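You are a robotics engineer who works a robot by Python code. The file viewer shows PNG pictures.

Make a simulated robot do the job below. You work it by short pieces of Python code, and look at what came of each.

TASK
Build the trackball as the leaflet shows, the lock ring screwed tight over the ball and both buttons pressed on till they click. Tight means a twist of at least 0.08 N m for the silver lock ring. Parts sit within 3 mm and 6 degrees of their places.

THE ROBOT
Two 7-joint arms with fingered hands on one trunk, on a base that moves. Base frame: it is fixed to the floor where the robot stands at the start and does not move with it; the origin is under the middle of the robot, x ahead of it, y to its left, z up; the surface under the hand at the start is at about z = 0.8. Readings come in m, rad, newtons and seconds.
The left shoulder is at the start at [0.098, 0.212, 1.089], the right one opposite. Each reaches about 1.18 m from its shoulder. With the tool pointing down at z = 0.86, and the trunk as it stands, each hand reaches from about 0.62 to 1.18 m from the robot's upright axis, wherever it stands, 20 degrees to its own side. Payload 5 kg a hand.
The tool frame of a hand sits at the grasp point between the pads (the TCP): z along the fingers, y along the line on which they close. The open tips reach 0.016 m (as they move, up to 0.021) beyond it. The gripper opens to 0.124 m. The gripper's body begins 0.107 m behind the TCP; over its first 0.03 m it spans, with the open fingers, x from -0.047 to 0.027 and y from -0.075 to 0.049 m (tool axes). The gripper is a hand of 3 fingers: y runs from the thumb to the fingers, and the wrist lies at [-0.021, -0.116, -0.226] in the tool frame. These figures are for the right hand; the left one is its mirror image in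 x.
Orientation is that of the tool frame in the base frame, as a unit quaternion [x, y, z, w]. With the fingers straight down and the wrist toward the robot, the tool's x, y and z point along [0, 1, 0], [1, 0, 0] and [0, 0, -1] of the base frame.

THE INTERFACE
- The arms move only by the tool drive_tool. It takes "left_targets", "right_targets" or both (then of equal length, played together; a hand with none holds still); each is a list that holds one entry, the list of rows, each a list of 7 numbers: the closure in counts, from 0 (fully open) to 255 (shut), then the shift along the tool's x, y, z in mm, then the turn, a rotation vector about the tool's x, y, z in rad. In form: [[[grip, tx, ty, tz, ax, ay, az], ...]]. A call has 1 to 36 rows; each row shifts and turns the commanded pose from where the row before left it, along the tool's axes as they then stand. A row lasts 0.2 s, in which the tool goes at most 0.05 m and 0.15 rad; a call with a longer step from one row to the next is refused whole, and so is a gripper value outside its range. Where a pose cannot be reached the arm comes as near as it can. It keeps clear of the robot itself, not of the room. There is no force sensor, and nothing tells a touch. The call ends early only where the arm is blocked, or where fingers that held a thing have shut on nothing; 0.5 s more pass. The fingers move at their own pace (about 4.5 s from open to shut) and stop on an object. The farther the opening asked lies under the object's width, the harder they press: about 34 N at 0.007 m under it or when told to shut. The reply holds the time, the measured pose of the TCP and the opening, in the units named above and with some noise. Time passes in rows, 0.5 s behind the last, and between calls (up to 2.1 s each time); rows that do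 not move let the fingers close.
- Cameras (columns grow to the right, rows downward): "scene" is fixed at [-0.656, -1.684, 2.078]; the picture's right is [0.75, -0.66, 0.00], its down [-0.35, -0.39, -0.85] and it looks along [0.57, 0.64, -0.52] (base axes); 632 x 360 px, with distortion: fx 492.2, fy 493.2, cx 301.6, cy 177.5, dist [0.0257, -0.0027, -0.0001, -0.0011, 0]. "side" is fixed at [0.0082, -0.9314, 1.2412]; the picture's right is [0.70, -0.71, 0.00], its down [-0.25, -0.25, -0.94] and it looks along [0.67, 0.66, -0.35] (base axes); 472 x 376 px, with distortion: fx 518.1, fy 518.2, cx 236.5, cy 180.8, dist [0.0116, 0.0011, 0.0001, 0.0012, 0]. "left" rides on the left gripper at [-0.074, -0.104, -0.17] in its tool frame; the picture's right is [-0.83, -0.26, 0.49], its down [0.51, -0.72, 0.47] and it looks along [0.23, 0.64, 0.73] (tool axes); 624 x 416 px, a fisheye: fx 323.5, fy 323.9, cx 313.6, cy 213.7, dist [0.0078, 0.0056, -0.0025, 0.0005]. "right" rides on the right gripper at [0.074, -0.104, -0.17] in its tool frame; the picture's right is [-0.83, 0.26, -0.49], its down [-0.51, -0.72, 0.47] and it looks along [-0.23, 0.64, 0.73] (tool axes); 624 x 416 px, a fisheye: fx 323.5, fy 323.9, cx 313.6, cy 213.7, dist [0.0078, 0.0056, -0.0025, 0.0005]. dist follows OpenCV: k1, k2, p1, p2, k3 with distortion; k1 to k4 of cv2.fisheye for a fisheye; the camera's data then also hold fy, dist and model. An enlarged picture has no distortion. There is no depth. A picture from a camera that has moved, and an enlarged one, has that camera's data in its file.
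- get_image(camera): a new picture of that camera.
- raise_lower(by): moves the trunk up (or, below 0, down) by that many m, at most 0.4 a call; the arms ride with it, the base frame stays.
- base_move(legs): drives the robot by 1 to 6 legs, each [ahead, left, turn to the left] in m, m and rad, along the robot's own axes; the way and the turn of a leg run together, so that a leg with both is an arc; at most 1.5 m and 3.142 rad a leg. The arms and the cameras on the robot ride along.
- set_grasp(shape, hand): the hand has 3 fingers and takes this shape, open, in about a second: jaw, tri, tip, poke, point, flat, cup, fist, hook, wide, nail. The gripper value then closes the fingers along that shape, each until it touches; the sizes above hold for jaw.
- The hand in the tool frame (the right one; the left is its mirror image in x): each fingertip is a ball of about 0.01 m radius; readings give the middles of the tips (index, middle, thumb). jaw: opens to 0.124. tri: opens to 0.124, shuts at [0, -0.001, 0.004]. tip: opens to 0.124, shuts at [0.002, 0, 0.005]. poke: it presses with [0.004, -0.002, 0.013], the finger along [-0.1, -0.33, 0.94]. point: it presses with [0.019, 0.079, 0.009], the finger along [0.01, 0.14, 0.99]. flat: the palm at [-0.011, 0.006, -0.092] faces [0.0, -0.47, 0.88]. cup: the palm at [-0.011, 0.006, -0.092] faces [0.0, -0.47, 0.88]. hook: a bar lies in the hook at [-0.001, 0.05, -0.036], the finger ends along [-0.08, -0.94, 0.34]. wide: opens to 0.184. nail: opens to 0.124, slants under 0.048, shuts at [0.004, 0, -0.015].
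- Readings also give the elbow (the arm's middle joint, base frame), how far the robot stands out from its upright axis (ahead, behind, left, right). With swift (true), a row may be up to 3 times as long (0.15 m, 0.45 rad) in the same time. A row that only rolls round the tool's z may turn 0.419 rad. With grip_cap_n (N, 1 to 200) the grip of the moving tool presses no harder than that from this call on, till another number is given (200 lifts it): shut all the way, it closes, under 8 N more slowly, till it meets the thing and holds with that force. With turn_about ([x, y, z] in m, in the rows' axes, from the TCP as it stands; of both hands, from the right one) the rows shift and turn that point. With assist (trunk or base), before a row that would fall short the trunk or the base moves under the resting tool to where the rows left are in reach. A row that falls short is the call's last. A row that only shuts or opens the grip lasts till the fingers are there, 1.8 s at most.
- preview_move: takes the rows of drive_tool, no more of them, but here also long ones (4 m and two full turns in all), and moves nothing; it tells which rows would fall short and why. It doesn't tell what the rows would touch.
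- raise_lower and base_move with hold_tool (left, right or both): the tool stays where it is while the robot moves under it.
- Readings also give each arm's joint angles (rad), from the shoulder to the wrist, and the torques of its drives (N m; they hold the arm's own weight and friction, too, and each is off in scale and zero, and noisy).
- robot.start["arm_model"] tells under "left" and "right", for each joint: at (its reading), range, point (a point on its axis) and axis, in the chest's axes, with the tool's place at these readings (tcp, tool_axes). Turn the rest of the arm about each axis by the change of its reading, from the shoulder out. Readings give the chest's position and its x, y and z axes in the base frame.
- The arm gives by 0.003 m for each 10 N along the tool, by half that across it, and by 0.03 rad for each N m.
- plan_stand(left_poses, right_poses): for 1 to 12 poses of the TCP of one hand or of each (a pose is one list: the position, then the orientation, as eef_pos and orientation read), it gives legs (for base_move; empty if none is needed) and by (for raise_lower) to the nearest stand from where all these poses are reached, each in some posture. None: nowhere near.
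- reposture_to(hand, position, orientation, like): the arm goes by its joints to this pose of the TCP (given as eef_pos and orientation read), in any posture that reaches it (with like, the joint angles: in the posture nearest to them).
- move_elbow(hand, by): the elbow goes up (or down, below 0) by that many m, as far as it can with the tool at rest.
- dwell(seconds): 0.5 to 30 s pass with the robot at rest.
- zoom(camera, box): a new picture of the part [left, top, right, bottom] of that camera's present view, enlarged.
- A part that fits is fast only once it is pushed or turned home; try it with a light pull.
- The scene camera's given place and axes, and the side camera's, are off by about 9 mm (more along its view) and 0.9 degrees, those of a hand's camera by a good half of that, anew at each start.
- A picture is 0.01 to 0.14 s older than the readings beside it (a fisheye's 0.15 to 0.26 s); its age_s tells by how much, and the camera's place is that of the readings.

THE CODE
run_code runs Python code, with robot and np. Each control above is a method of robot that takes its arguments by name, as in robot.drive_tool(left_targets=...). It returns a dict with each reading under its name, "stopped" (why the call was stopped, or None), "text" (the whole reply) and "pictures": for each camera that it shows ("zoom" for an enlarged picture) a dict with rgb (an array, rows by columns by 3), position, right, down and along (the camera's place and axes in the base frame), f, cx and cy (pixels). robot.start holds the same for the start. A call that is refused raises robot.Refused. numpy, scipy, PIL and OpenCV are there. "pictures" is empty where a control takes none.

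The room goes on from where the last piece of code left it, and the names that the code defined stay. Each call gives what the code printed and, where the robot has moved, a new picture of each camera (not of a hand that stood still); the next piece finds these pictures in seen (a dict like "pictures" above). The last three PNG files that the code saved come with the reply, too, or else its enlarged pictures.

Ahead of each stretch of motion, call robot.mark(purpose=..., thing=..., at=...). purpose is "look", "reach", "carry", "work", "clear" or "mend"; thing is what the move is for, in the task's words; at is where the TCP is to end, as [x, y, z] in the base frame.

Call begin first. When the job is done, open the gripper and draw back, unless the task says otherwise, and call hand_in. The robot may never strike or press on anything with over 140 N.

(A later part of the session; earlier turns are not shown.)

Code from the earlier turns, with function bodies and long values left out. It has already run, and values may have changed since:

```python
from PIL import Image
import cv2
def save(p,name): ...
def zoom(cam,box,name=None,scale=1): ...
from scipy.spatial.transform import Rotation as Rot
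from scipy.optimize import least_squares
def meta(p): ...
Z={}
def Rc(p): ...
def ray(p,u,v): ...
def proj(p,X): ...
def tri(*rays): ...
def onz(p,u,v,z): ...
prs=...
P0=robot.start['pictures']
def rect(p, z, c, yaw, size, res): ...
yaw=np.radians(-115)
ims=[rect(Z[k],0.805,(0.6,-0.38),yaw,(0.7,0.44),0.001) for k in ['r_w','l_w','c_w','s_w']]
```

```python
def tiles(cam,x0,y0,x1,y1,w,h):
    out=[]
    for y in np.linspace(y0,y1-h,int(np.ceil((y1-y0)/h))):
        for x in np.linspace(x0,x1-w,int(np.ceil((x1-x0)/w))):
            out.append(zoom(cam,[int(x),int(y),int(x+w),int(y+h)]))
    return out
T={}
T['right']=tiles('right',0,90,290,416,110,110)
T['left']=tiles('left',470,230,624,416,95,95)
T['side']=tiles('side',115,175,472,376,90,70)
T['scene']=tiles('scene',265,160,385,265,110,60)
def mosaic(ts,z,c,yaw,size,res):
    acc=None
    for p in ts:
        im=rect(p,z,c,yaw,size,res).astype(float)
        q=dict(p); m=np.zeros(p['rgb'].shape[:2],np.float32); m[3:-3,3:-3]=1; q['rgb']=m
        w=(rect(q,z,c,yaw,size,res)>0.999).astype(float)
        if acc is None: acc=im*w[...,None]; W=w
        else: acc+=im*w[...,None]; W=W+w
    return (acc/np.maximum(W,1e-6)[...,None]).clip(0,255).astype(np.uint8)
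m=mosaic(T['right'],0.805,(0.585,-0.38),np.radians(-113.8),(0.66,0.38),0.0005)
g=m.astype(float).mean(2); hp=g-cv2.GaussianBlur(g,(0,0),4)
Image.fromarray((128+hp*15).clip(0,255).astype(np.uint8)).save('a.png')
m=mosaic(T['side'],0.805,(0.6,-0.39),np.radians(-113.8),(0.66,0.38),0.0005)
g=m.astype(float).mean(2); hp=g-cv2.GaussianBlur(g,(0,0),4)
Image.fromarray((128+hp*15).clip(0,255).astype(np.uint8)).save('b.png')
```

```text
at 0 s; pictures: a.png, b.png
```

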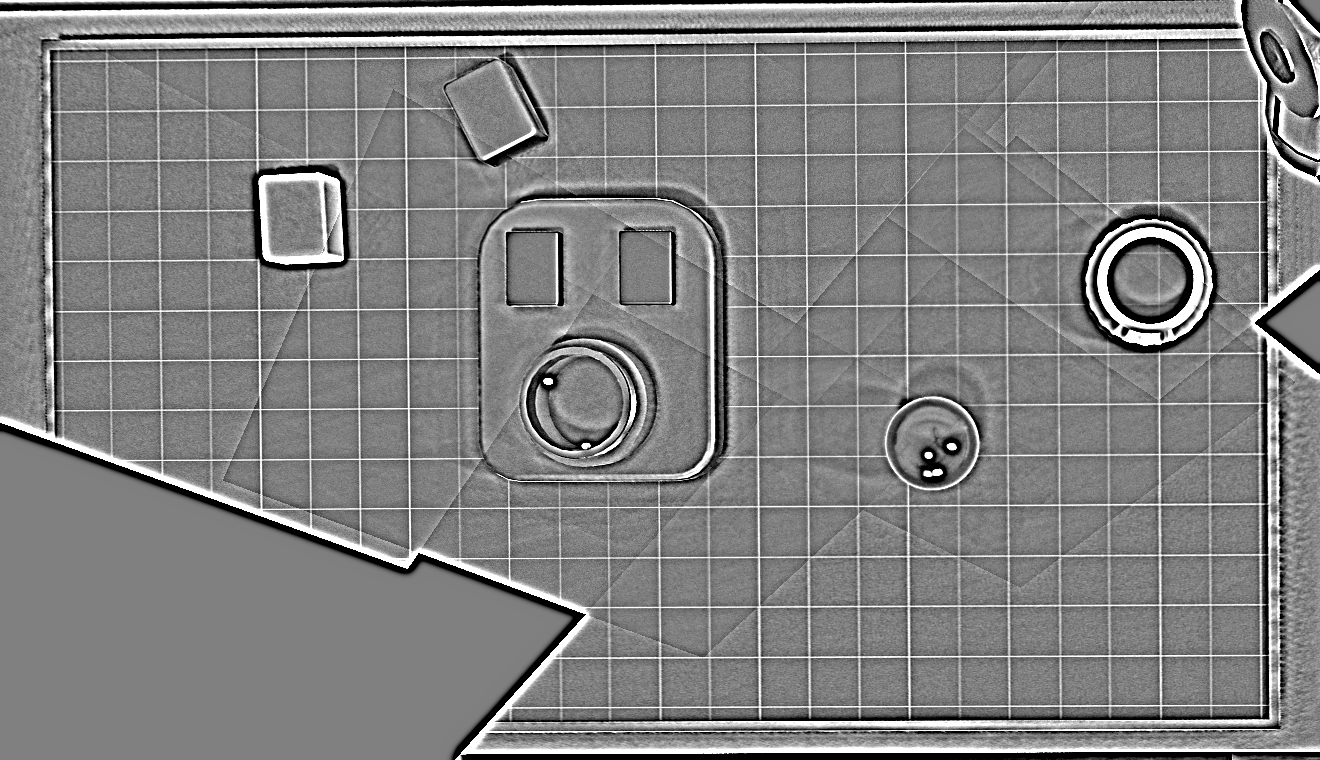

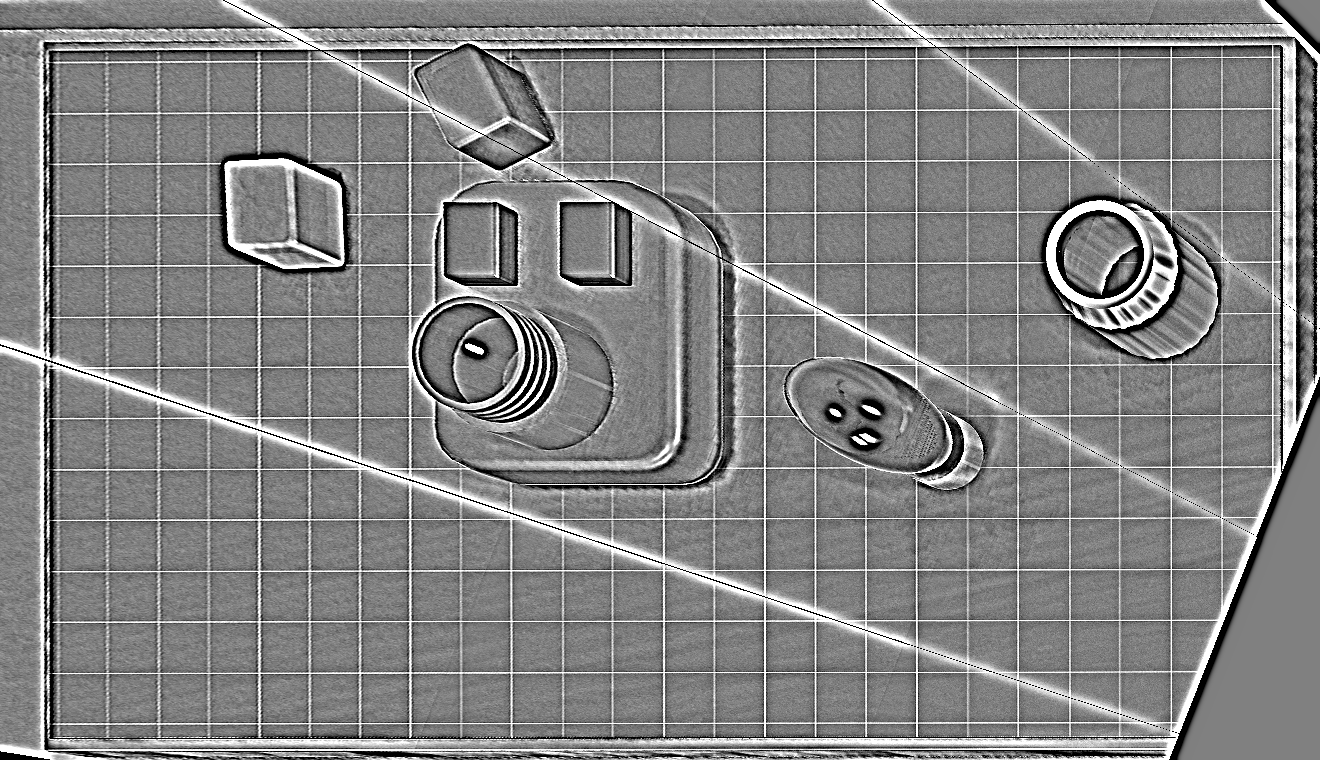

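```python
def mkT(R,t):
    M=np.eye(4);M[:3,:3]=R;M[:3,3]=t;return M
def camT(p):
    U,_,V=np.linalg.svd(Rc(p)); return mkT(U@V,p['position'])
def withT(p,M):
    q=dict(p);q['position']=M[:3,3].copy();q['right'],q['down'],q['along']=M[:3,0].copy(),M[:3,1].copy(),M[:3,2].copy();return q
def dT(x): return mkT(Rot.from_rotvec(x[3:6]).as_matrix(),x[:3])
def Rz(a): return Rot.from_rotvec([0,0,a]).as_matrix()
inv=np.linalg.inv
G=0.025
SEG=[(0,i*G,(j+.5)*G) for i in range(1,24) for j in range(13)]+[(1,(i+.5)*G,j*G) for i in range(24) for j in range(0,14)]
from scipy.ndimage import gaussian_filter1d
def gridobs(ts,M,half):
    obs=[]
    s=np.arange(-half-0.003,half+0.00301,0.0001); l=np.linspace(-0.009,0.009,45)
    S,L=np.meshgrid(s,l)
    for p in ts:
        q=withT(p,M); H,W=p['rgb'].shape[:2]; im=p['rgb'].astype(np.float32)
        for ax,x,y in SEG:
            c=np.array([x,y,0])
            if (c-M[:3,3])@M[:3,2]<0.02: continue
            uv=proj(q,c)
            if not(0<uv[0]<W and 0<uv[1]<H): continue
            X=np.stack([x+(S if ax==0 else L),y+(L if ax==0 else S),0*S],-1)
            uv=proj(q,X).astype(np.float32)
            if uv.min()<1 or uv[...,0].max()>W-2 or uv[...,1].max()>H-2: continue
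            pa=cv2.remap(im,uv[...,0],uv[...,1],cv2.INTER_LINEAR)
            pr=pa.mean(0)
            if ((pr[:,1]-pr[:,0])<-6).any() or ((pr[:,1]-pr[:,2])<3).any(): continue
            g=pr.mean(1); r=gaussian_filter1d(g,3)-gaussian_filter1d(g,12); r=r[30:-30]
            k=r.argmax()
            if k<2 or k>len(r)-3 or r[k]<0.6: continue
            o=np.abs(r).copy(); o[max(0,k-22):k+23]=0
            if o.max()>0.6*r[k]: continue
            d=s[30+k]+0.0001*0.5*(r[k-1]-r[k+1])/(r[k-1]-2*r[k]+r[k+1])
            Xm=c+(np.array([d,0,0]) if ax==0 else np.array([0,d,0]))
            dc=M[:3,:3].T@(Xm-M[:3,3]); obs.append((ax,(x,y)[ax],*(dc/np.linalg.norm(dc))))
    return np.array(obs)
def gridres(M,obs):
    d=obs[:,2:]@M[:3,:3].T; X=M[:3,3]-d*(M[2,3]/d[:,2:3])
    return np.where(obs[:,0]==0,X[:,0],X[:,1])-obs[:,1]
def fitcam(ts,M,halves=(0.008,0.003),pr=True):
    for h in halves:
        obs=gridobs(ts,M,h)
        f=lambda x: np.r_[gridres(M@dT(x),obs)*1e4,x[:3]/0.02,x[3:]/0.03]
        x=least_squares(f,np.zeros(6),loss='soft_l1',f_scale=3,x_scale=0.01).x
        x=least_squares(f,x,loss='cauchy',f_scale=1,x_scale=0.01).x
        M=M@dT(x); e=gridres(M,obs)
    if pr: print('grid n',len(obs),'med err mm',np.median(abs(e))*1e3,'inl',(abs(e)<3e-4).mean())
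    return M,obs
def guess(c,px,py):
    yw=np.radians(-113.8); o=np.array([c[0],c[1],0.805])+Rz(yw)@np.array([(px-660)*0.0005,(380-py)*0.0005,0])
    return mkT(Rz(yw),o)
CM={};OB={}
Tb=guess((0.585,-0.38),60,708)
CM['right'],OB['right']=fitcam(T['right'],inv(Tb)@camT(T['right'][0]))
Tb=guess((0.6,-0.39),62,717)
CM['side'],OB['side']=fitcam(T['side'],inv(Tb)@camT(T['side'][0]))
yw=np.radians(-113.8)
Tb=mkT(Rz(yw),np.array([0.5472,-0.0232,0.805])+Rz(yw)@[0.002,0.008,0])
CM['left'],OB['left']=fitcam(T['left'],inv(Tb)@camT(T['left'][0]))
yw=np.radians(-112.5)
Tb=mkT(Rz(yw),np.array([0.3084,-0.5706,0.805])+Rz(yw)@[-0.608,0.010,0])
CM['scene'],OB['scene']=fitcam(T['scene'],inv(Tb)@camT(T['scene'][0]),(0.01,0.006,0.003))
for k in CM:
    B=camT(T[k][0])@inv(CM[k]); print(k,CM[k][:3,3],'mat centre in base',(B@[0.3,0.1625,0,1])[:3],Rot.from_matrix(B[:3,:3]).as_euler('ZYX',degrees=True))
ims=[mosaic([withT(p,CM[k]) for p in T[k]],0,(0.3,0.1625),0,(0.7,0.44),0.001) for k in ['right','left','scene','side']]
Image.fromarray(np.vstack([np.hstack(ims[:2]),np.hstack(ims[2:])])).save('a.png')
```

```text
grid n 602 med err mm 0.10298038075982896 inl 0.9269102990033222
grid n 413 med err mm 0.09633776688300344 inl 0.9539951573849879
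grid n 257 med err mm 0.07714591690237416 inl 0.9260700389105059
grid n 972 med err mm 0.12240035463065638 inl 0.9207818930041153
right [0.4889 0.1447 0.4716] mat centre in base [ 0.5846 -0.3785  0.8058] [-113.4538   -0.5366    0.3269]
side [ 1.0201 -0.1484  0.4248] mat centre in base [ 0.5828 -0.3997  0.8136] [-113.8093   -0.2323    0.0218]
left [-0.004   0.1886  0.4385] mat centre in base [ 0.5827 -0.3705  0.8084] [-113.5893    0.2189   -0.1371]
scene [ 1.963  -0.4577  1.2527] mat centre in base [ 0.5606 -0.3808  0.8367] [-112.6725    0.3885    0.0018]
at 0 s; pictures: a.png
```

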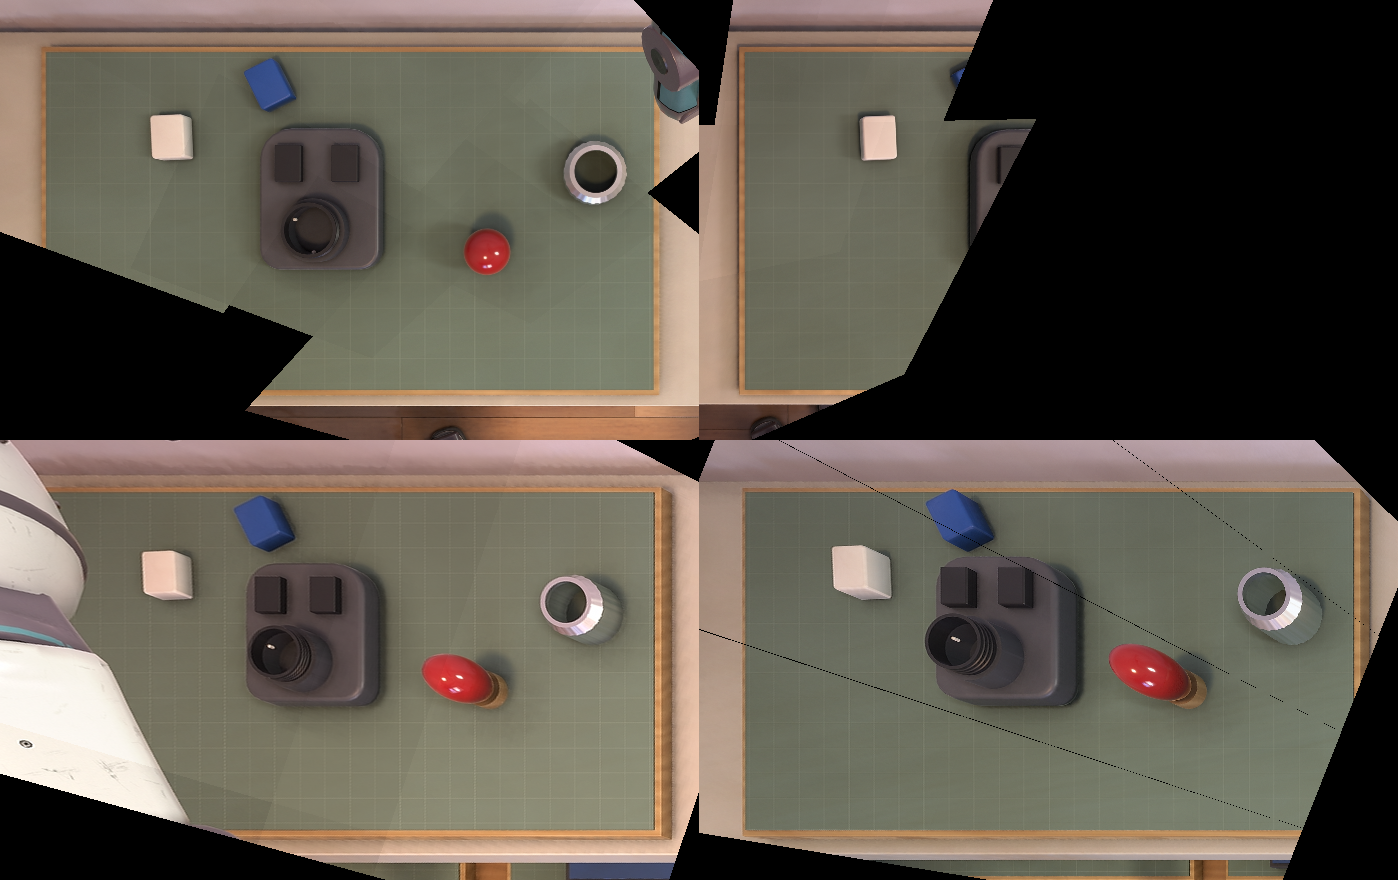

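```python
def zm(cam,c,half,name=None,scale=1,full=None):
    # enlarged picture round point c (mat frame), returned with the mat-frame pose
    p=withT(P0[cam],CM[cam]); c=np.asarray(c,float)
    uv=proj(p,c); d=np.linalg.norm(c-CM[cam][:3,3]); h=p['f']*half/d
    H,W=p['rgb'].shape[:2]
    asp=1 if cam in('left','right') else W/H
    box=[max(0,uv[0]-h*asp),max(0,uv[1]-h),min(W,uv[0]+h*asp),min(H,uv[1]+h)]
    z=zoom(cam,[int(round(b)) for b in box],name,scale)
    return withT(z,CM[cam])
sh=withT(Z['s_h'],CM['side']); rh=withT(Z['r_h'],CM['right'])
for a,b in prs:
    print(tri(ray(sh,a[0]/2,a[1]/2),ray(rh,b[0]/1.5,b[1]/1.5)))
A={}
for nm,c,h in [('sock',(0.276,0.152,0.03),0.042),('posts',(0.276,0.217,0.02),0.05),('ball',(0.44,0.131,0.03),0.04),('ring',(0.543,0.207,0.015),0.045),('white',(0.125,0.245,0.01),0.04),('blue',(0.222,0.296,0.01),0.04)]:
    for cam in ['side','right','scene']+(['left'] if nm in('white',) else []):
        A[nm,cam]=zm(cam,c,h)
def show(ims,name,h=600):
    o=[cv2.resize(i,(int(i.shape[1]*h/i.shape[0]),h),interpolation=cv2.INTER_CUBIC) for i in ims]
    Image.fromarray(np.hstack(o)).save(name)
show([A['sock','side']['rgb']],'a.png',376*3)
show([A['posts','side']['rgb']],'b.png',376*3)
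show([A['ball','side']['rgb']],'c.png',376*2)
```

```text
(array([0.2594, 0.1625, 0.0288]), [0.1, 0.1])
(array([0.2383, 0.1991, 0.0233]), [0.2, 0.2])
(array([0.2386, 0.2333, 0.0236]), [0.4, 0.4])
(array([0.2627, 0.2332, 0.0237]), [0.1, 0.1])
(array([0.2621, 0.1996, 0.0228]), [0.1, 0.1])
(array([0.2925, 0.199 , 0.0233]), [0.1, 0.1])
(array([0.2922, 0.2332, 0.0232]), [0.2, 0.2])
(array([0.3162, 0.2332, 0.0236]), [0.1, 0.1])
(array([0.3162, 0.1994, 0.0232]), [0.2, 0.2])
at 0 s; pictures: a.png, b.png, c.png
```

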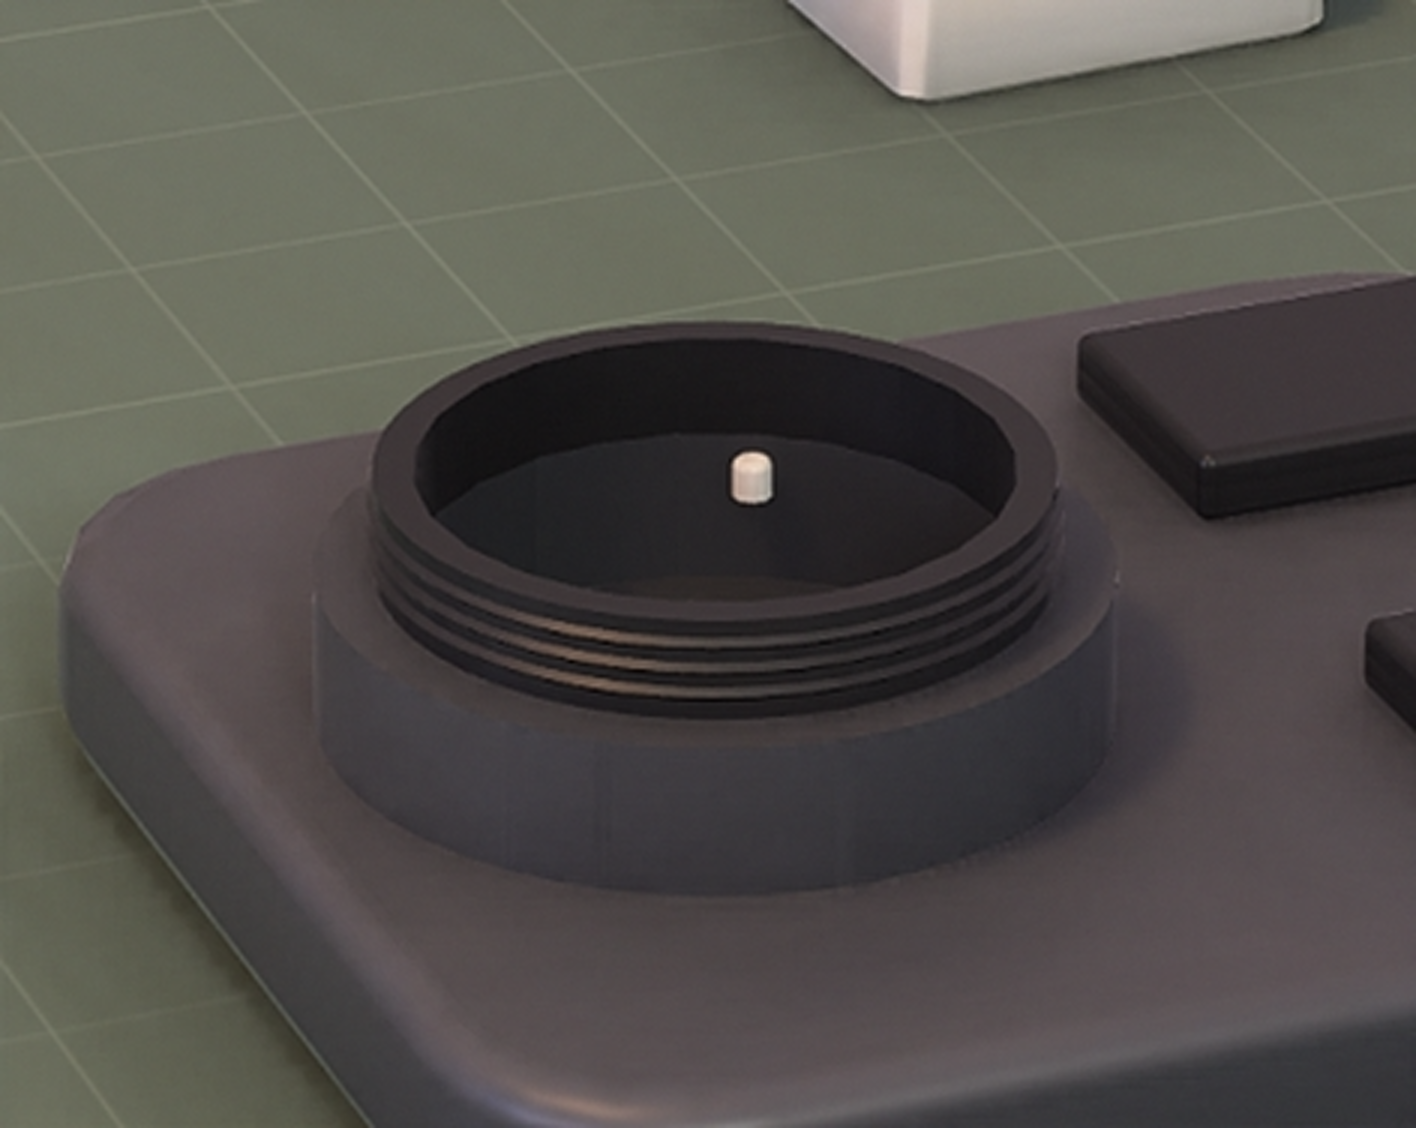

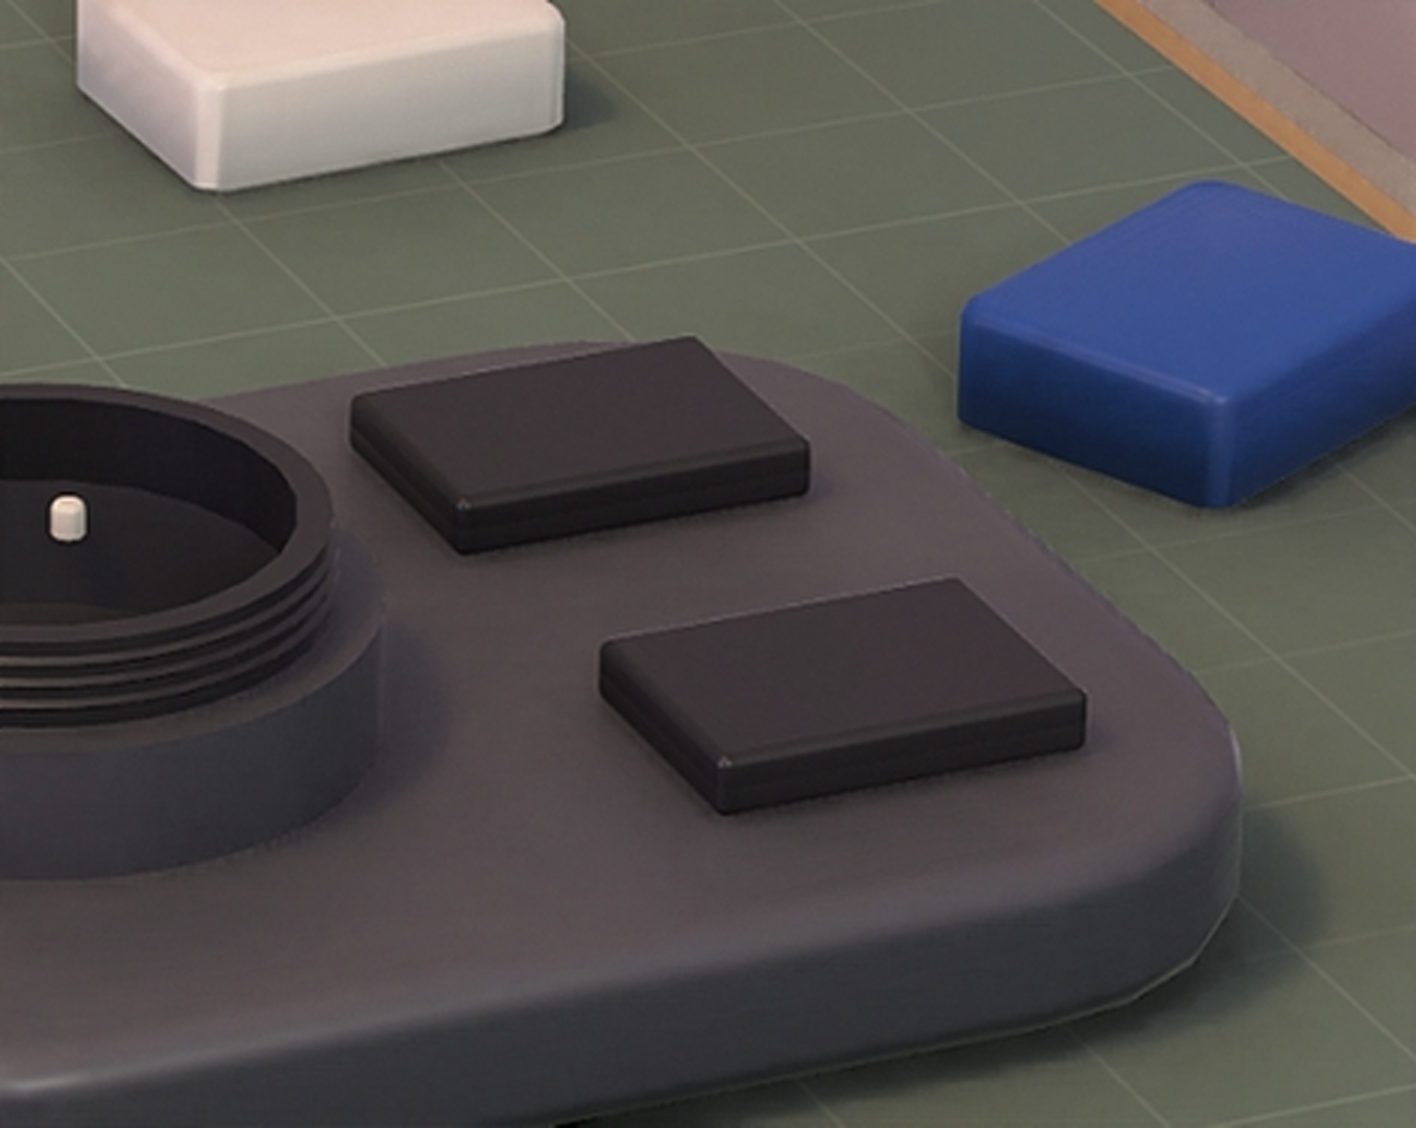

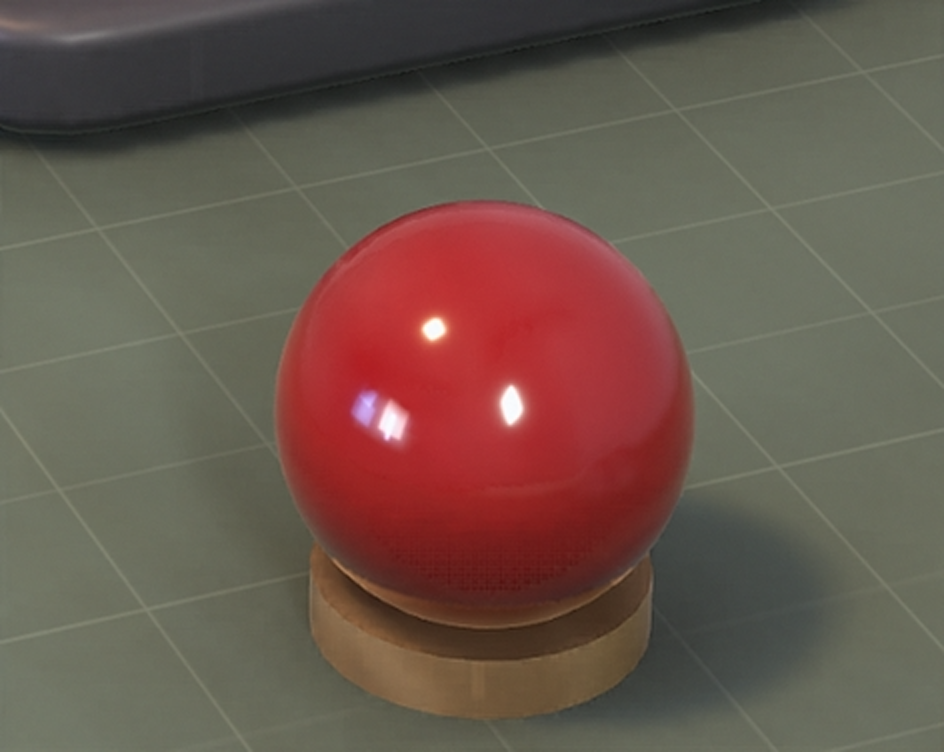

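```python
def circfit(sets,x0,fix={}):
    # sets: list of (pic,[(u,v)],scale); x=(cx,cy,z,r)
    free=[i for i in range(4) if i not in fix]
    def full(y):
        x=np.zeros(4); x[free]=y
        for i in fix: x[i]=fix[i]
        return x
    def f(y):
        x=full(y);r=[]
        for p,pts,s in sets:
            for u,v in pts:
                X=onz(p,(u+.5)/s-.5,(v+.5)/s-.5,x[2]); r.append((np.hypot(*(X[:2]-x[:2]))-x[3])*1e3)
        return r
    s=least_squares(f,np.array(x0)[free],x_scale=0.01); return full(s.x),np.round(s.fun,2)
ss=A['sock','side']
print('neck top',circfit([(ss,[(372,468),(715,322),(1057,468),(715,620),(500,585),(930,585)],3),(rh,[(259,465),(535,428),(420,354),(372,535)],1.5)],[0.277,0.152,0.04,0.025]))
print('shoulder',circfit([(ss,[(313,570),(1120,570),(715,746),(500,720),(950,714)],3)],[0.277,0.152,0.03,0.03],{0:0.2773}))
print('foot',circfit([(ss,[(316,715),(1115,715),(715,894),(500,866),(950,862)],3)],[0.277,0.152,0.02,0.03],{0:0.2773}))
sp=A['posts','side']
for z in (0.017,0.018,0.019): print(z,onz(sp,724/3,813/3,z),onz(sp,463/3,553/3,z))
def redmask(p):
    im=p['rgb'].astype(int); m=((im[...,0]-im[...,1])>35)&(im[...,0]>1.9*im[...,1]-10)
    m=cv2.morphologyEx(m.astype(np.uint8),cv2.MORPH_CLOSE,np.ones((5,5)))
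    c=max(cv2.findContours(m,cv2.RETR_EXTERNAL,cv2.CHAIN_APPROX_NONE)[0],key=cv2.contourArea)[:,0]
    return c
def ballfit(ps,x0,r=None):
    rs=[ray(p,*uv) for p in ps for uv in redmask(p)[::6]]
    O=np.array([a for a,b in rs]);D=np.array([b for a,b in rs])
    f=lambda x:(np.linalg.norm(np.cross(x[:3]-O,D),axis=1)-(r or x[3]))*1e3
    s=least_squares(f,x0,x_scale=0.01,loss='soft_l1',f_scale=0.3);s=least_squares(f,s.x,x_scale=0.01,loss='cauchy',f_scale=0.1);return s.x,np.median(abs(s.fun))
print('ball',ballfit([A['ball',c] for c in('side','right','scene')],[0.44,0.13,0.03,0.021]))
show([A['ring','side']['rgb'],A['ring','right']['rgb']],'a.png',752)
show([A['white','side']['rgb'],A['white','left']['rgb']],'b.png',752)
show([A['blue','side']['rgb'],A['blue','right']['rgb']],'c.png',752)
```

```text
neck top (array([0.2769, 0.1523, 0.0379, 0.0254]), array([ 0.09, -0.2 , -0.04,  0.06, -0.12, -0.25,  0.14,  0.34, -0.01, -0.02]))
shoulder (array([0.2773, 0.1521, 0.0303, 0.0301]), array([-0.06,  0.03, -0.14,  0.17, -0.01]))
foot (array([0.2773, 0.1521, 0.0182, 0.0299]), array([ 0.01, -0.05, -0.15,  0.04,  0.14]))
0.017 [0.3134 0.2007 0.017 ] [0.2594 0.2007 0.017 ]
0.018 [0.3151 0.1998 0.018 ] [0.2613 0.1998 0.018 ]
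0.019 [0.3169 0.1989 0.019 ] [0.2631 0.1989 0.019 ]
ball (array([0.4401, 0.1318, 0.0261, 0.0213]), np.float64(0.09884155496839991))
at 0 s; pictures: a.png, b.png, c.png
```

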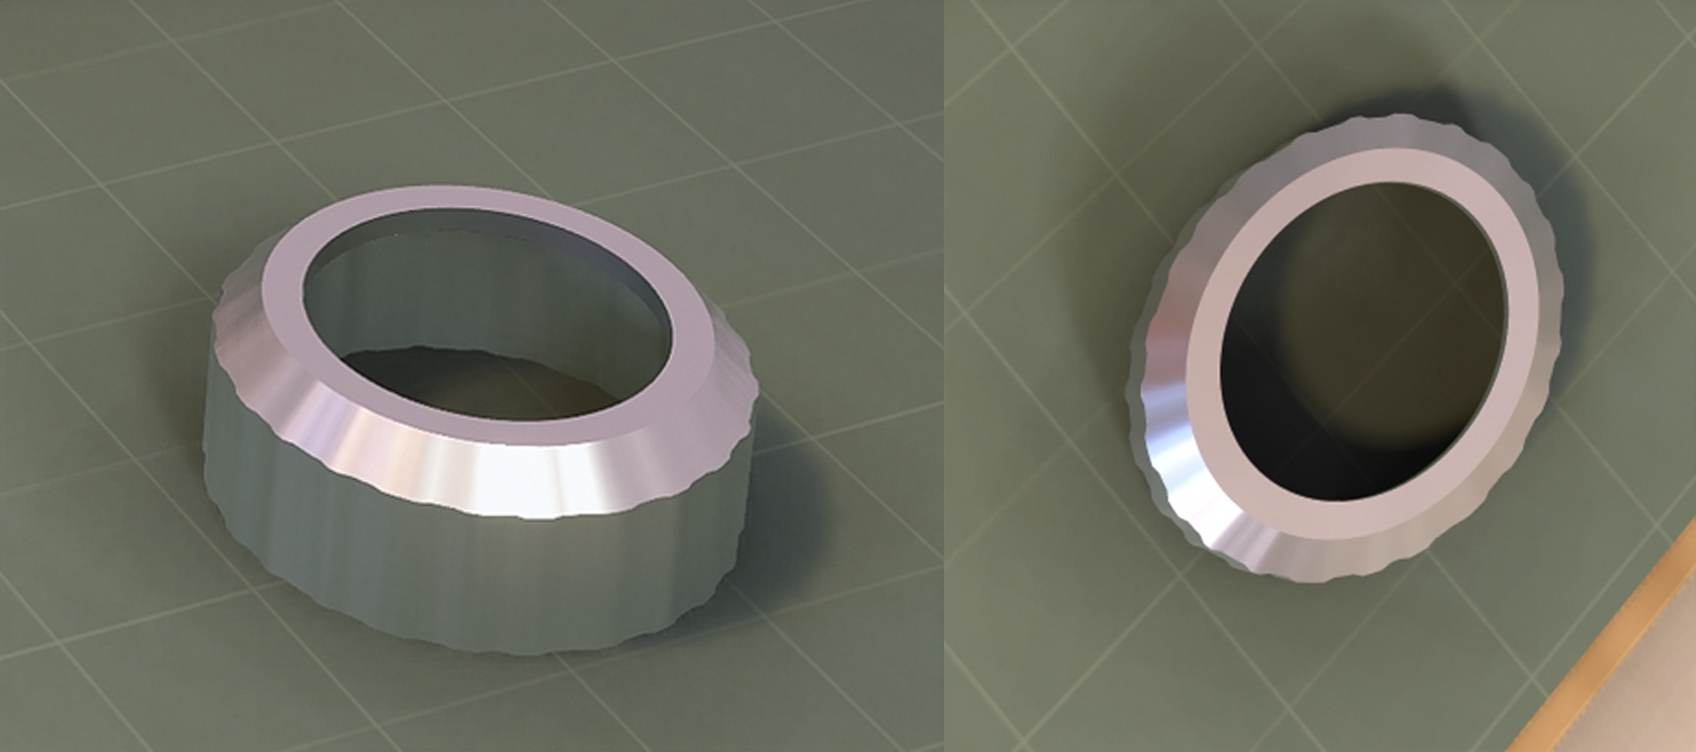

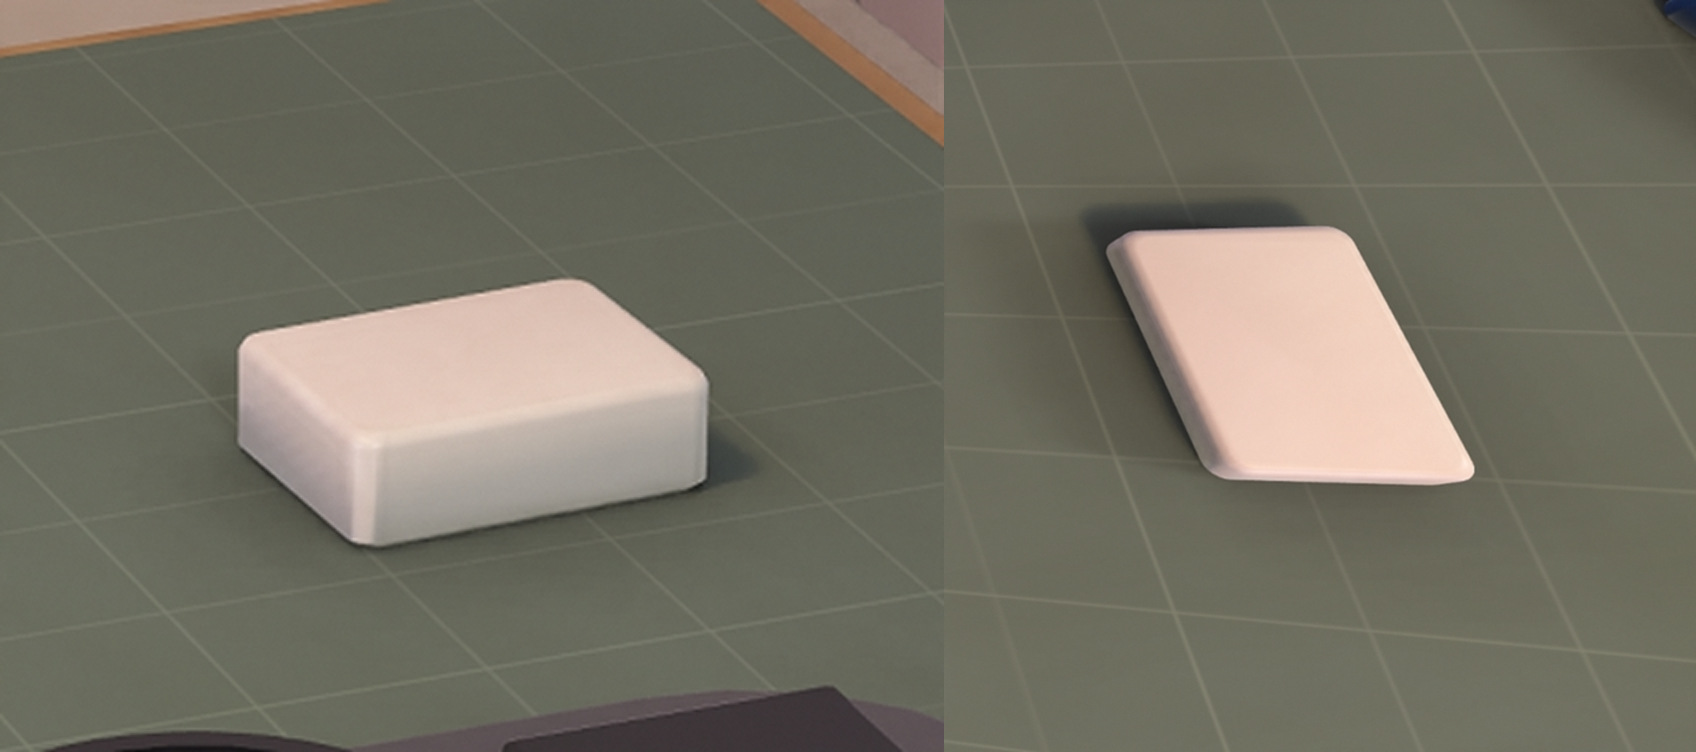

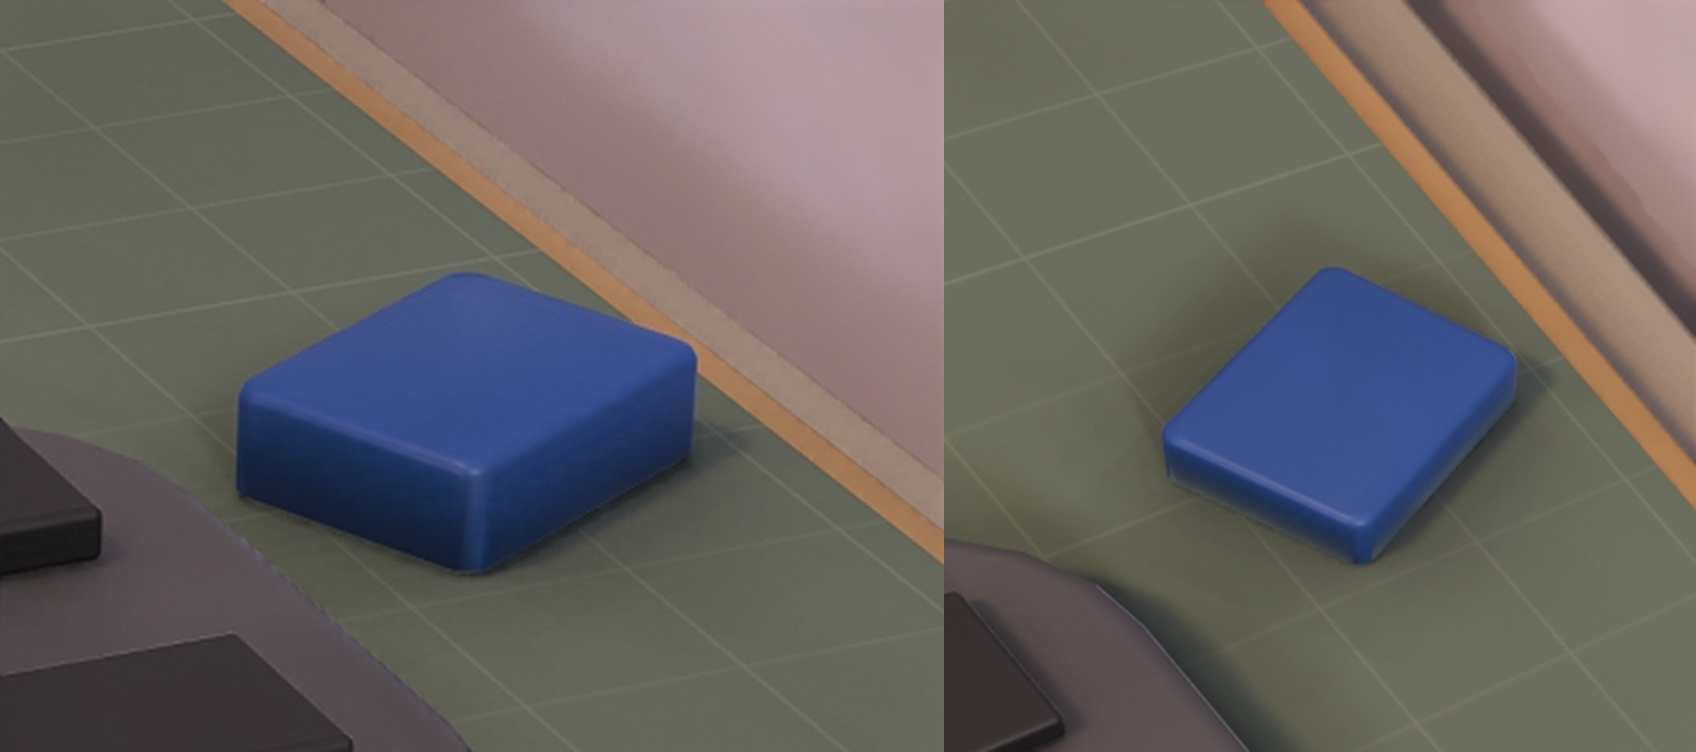

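```python
s2=752/624
rs_,rr_=A['ring','side'],A['ring','right']
off=lambda L:[(u-944,v) for u,v in L]
print('hole',circfit([(rs_,[(303,292),(445,208),(673,335),(530,421)],2),(rr_,off([(1220,368),(1390,182),(1509,312),(1340,501)]),s2)],[0.543,0.207,0.025,0.02]))
print('top',circfit([(rs_,[(262,288),(440,185),(714,340),(540,446)],2),(rr_,off([(1186,372),(1395,148),(1539,305),(1335,539)]),s2)],[0.543,0.207,0.025,0.024]))
print('edge',circfit([(rs_,[(213,330),(280,437),(400,499),(535,519),(680,492),(759,390)],2),(rr_,off([(1141,400),(1400,114),(1563,292),(1310,583)]),s2)],[0.543,0.207,0.02,0.03]))
print('bottom',circfit([(rs_,[(204,470),(265,565),(400,635),(520,655),(660,632),(737,565)],2)],[0.543,0.207,0.0,0.03],{2:0}))
from scipy.spatial import ConvexHull
def boxpts(w,l,h,r=0.002):
    P=[]
    for sx in(-1,1):
        for sy in(-1,1):
            for a in np.linspace(0,np.pi/2,5):
                c=np.array([sx*(w/2-r),sy*(l/2-r)]);d=np.array([sx*np.cos(a),sy*np.sin(a)])
                P.append([*(c+r*d),0])
                for b in np.linspace(0,np.pi/2,4): P.append([*(c+r*np.cos(b)*d),h-r+r*np.sin(b)])
    return np.array(P)
def colmask(p,col):
    im=cv2.GaussianBlur(p['rgb'],(0,0),0.8).astype(int)
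    if col=='blue': m=(im[...,2]-im[...,0]>18)&(im[...,2]-im[...,1]>6)
    else: m=(im[...,0]>125)&(im[...,2]>115)
    return cv2.morphologyEx(m.astype(np.uint8),cv2.MORPH_CLOSE,np.ones((5,5)))
def contour(p,col):
    H,W=p['rgb'].shape[:2]
    cs=cv2.findContours(colmask(p,col),cv2.RETR_EXTERNAL,cv2.CHAIN_APPROX_NONE)[0]
    return max(cs,key=lambda c:cv2.pointPolygonTest(c,(W/2,H/2),True))[:,0]
def silres(p,X,c):
    E=ConvexHull(proj(p,X)).equations
    return (c@E[:,:2].T+E[:,2]).max(1)*((X.mean(0)-p['position'])@p['along'])/p['f']*1e3
BT={}
for col,x0,cams in [('white',[0.125,0.245,0,0.033,0.043,0.013],['side','right','left','scene']),('blue',[0.222,0.296,0.5,0.033,0.043,0.013],['side','right','scene'])]:
    cs=[(A[col,c],contour(A[col,c],col)[::4]) for c in cams]
    def f(x):
        X=boxpts(*x[3:6])@Rz(x[2]).T+[x[0],x[1],0]
        return np.concatenate([silres(p,X,c) for p,c in cs])
    s=least_squares(f,x0,x_scale=[.01,.01,.3,.01,.01,.01],loss='soft_l1',f_scale=0.2);s=least_squares(f,s.x,x_scale=[.01,.01,.3,.01,.01,.01],loss='cauchy',f_scale=0.15)
    BT[col]=s.x; print(col,s.x,np.degrees(s.x[2]),np.median(abs(s.fun)))
# wall: base-board line and switch
z=zoom('scene',[380,160,500,260],'a.png',2)
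Z['wall_r']=zoom('right',[60,20,220,200],'b.png',1.5)
Z['hands']=zoom('side',[340,0,472,130],'c.png',2)
```

```text
hole (array([0.5433, 0.2081, 0.0236, 0.0204]), array([ 0.1 , -0.06, -0.09, -0.05, -0.01, -0.01,  0.16, -0.04]))
top (array([0.5432, 0.2081, 0.0237, 0.025 ]), array([ 0.09, -0.04, -0.14, -0.03, -0.06,  0.03,  0.16, -0.01]))
edge (array([0.5433, 0.2081, 0.018 , 0.0302]), array([-0.03, -0.05,  0.24, -0.07, -0.17,  0.02, -0.09,  0.06,  0.03,  0.05]))
bottom (array([0.5429, 0.2086, 0.    , 0.0304]), array([ 0.07, -0.09, -0.06,  0.08,  0.07, -0.07]))
white [0.1268 0.244  0.0438 0.0309 0.0418 0.0132] 2.50983336760673 0.14041770435048917
blue [0.2232 0.2959 0.4587 0.0316 0.0405 0.0129] 26.28279995337882 0.13079391306906027
at 0 s; pictures: a.png, b.png, c.png
```

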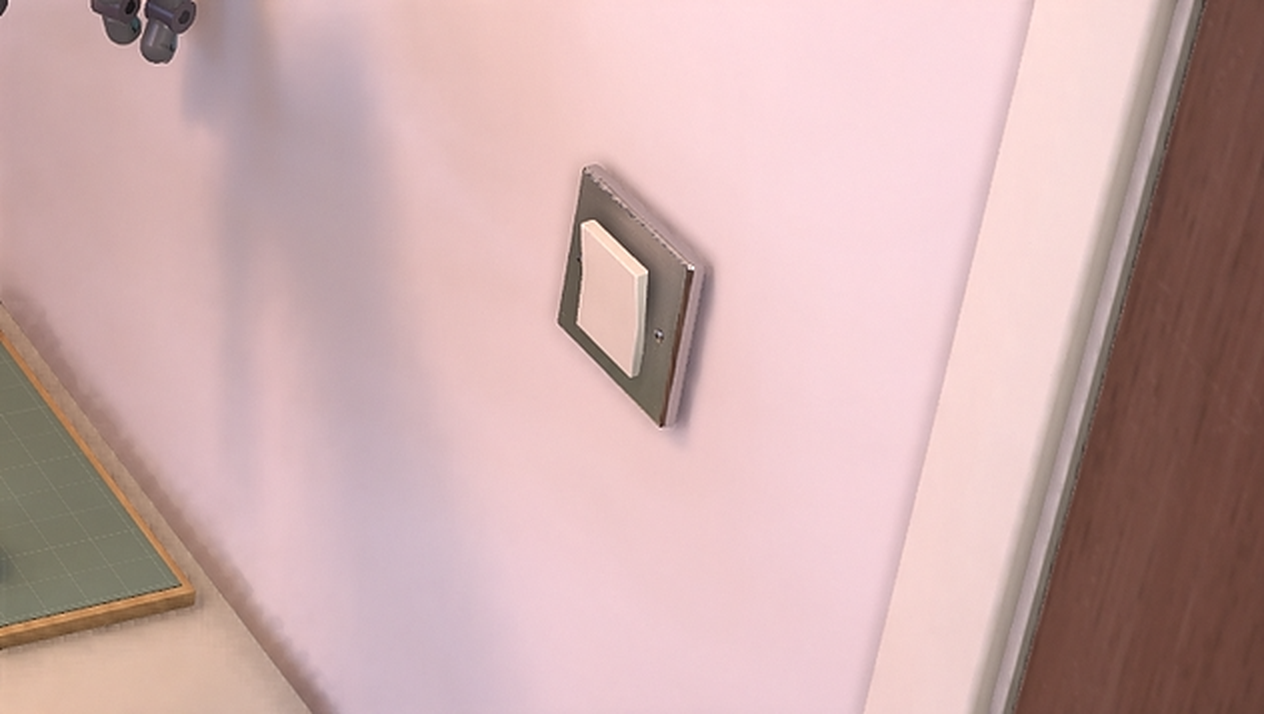

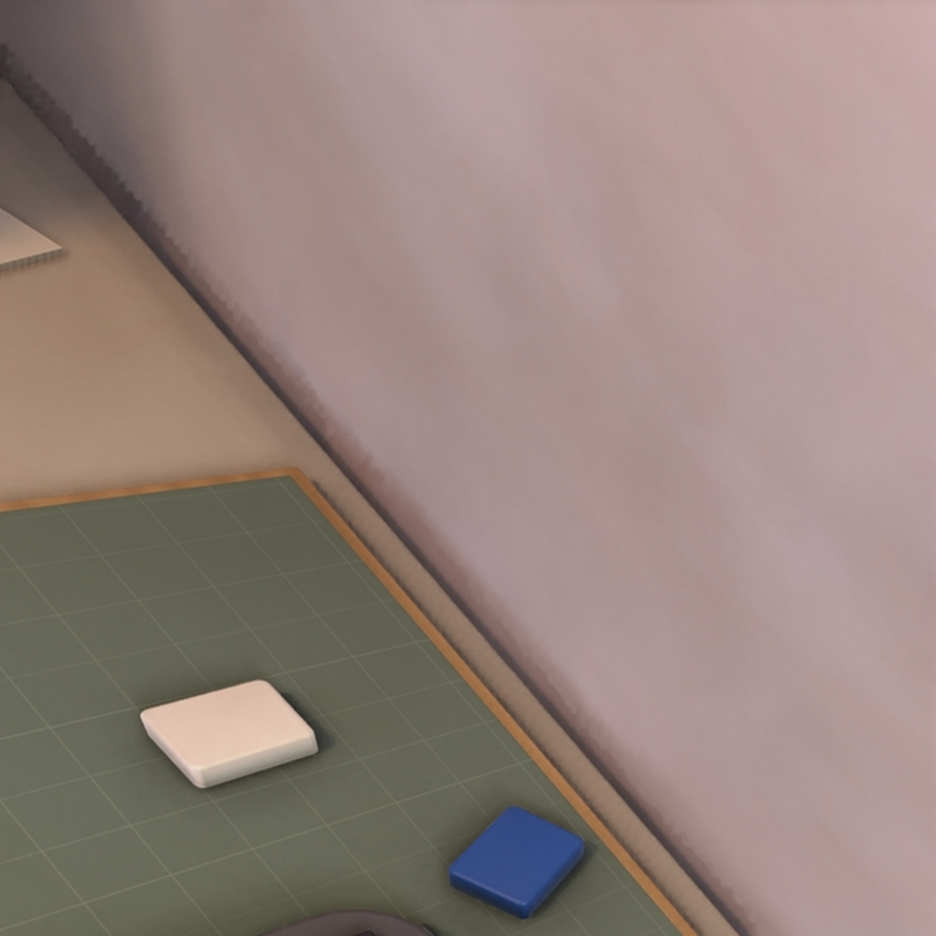

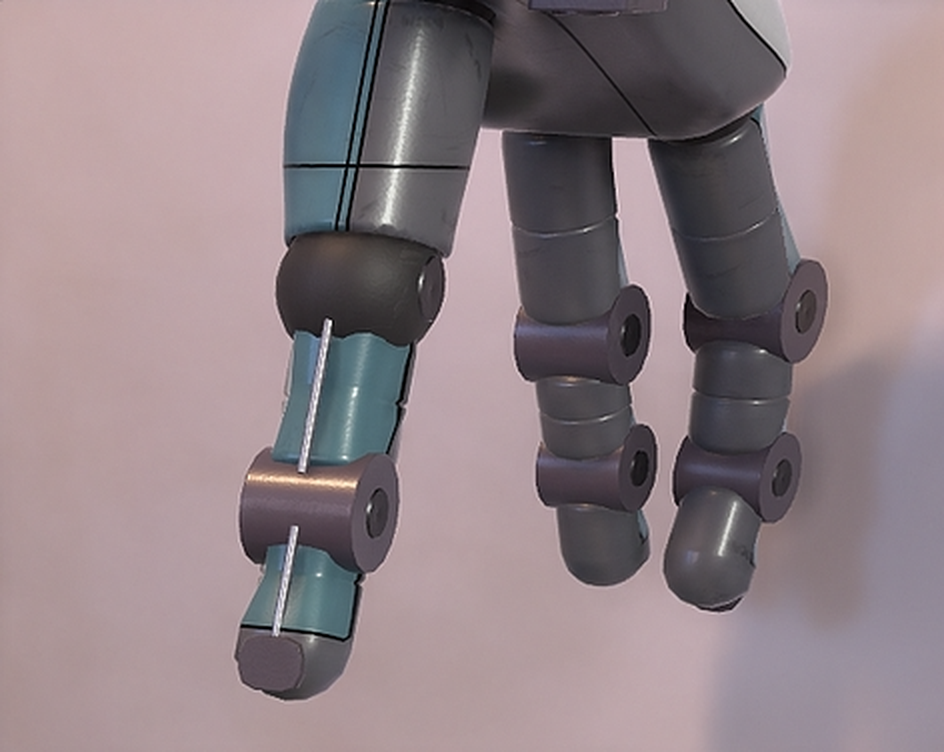

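```python
r=robot.get_image(camera='side'); print(r.keys()); print(r['text'])
TBM=mkT(Rz(np.radians(-113.5)),[0,0,0]); TBM[:3,3]=np.array([0.5837,-0.376,0.807])-TBM[:3,:3]@[0.3,0.1625,0]
def poseT(r,h): return mkT(Rot.from_quat(r[h+'_orientation']).as_matrix(),r[h+'_eef_pos'])
def ap(M,X): return np.asarray(X)@M[:3,:3].T+M[:3,3]
def draw_tips(p,tips,s=2,rad=0.01):
    im=cv2.resize(p['rgb'],None,fx=s,fy=s,interpolation=cv2.INTER_CUBIC)
    for t in tips:
        d=t-p['position']; d/=np.linalg.norm(d); a=np.cross(d,[0.1,0.2,1]); a/=np.linalg.norm(a); b=np.cross(d,a)
        th=np.linspace(0,2*np.pi,40); X=t+rad*(np.outer(np.cos(th),a)+np.outer(np.sin(th),b))
        uv=(proj(p,X)+.5)*s-.5; cv2.polylines(im,[np.round(uv*16).astype(np.int32)],True,(0,255,0),1,cv2.LINE_AA,4)
    return im
H0={}
for h,n in(('right','a.png'),('left','b.png')):
    tips=ap(inv(TBM)@poseT(robot.start,h),robot.start[h+'_fingertips']); print(h,tips)
    for c in('side','scene'): H0[h,c]=zm(c,tips.mean(0)*0.75+tips[2]*0.25,0.07 if c=='side' else 0.06)
    show([draw_tips(H0[h,c],tips) for c in('side','scene')],n,720)
Z['leaf_c']=zoom('scene',[225,85,325,170],'c.png',2)
```

```text
dict_keys(['stopped', 'text', 'taken', 'pictures'])
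taken
right [[0.4774 0.329  0.2977]
 [0.4992 0.3403 0.2956]
 [0.5418 0.2013 0.2993]]
left [[-0.1365  0.3218  0.2674]
 [-0.1585  0.3114  0.2666]
 [-0.087   0.1871  0.269 ]]
at 0 s; pictures: c.png
```

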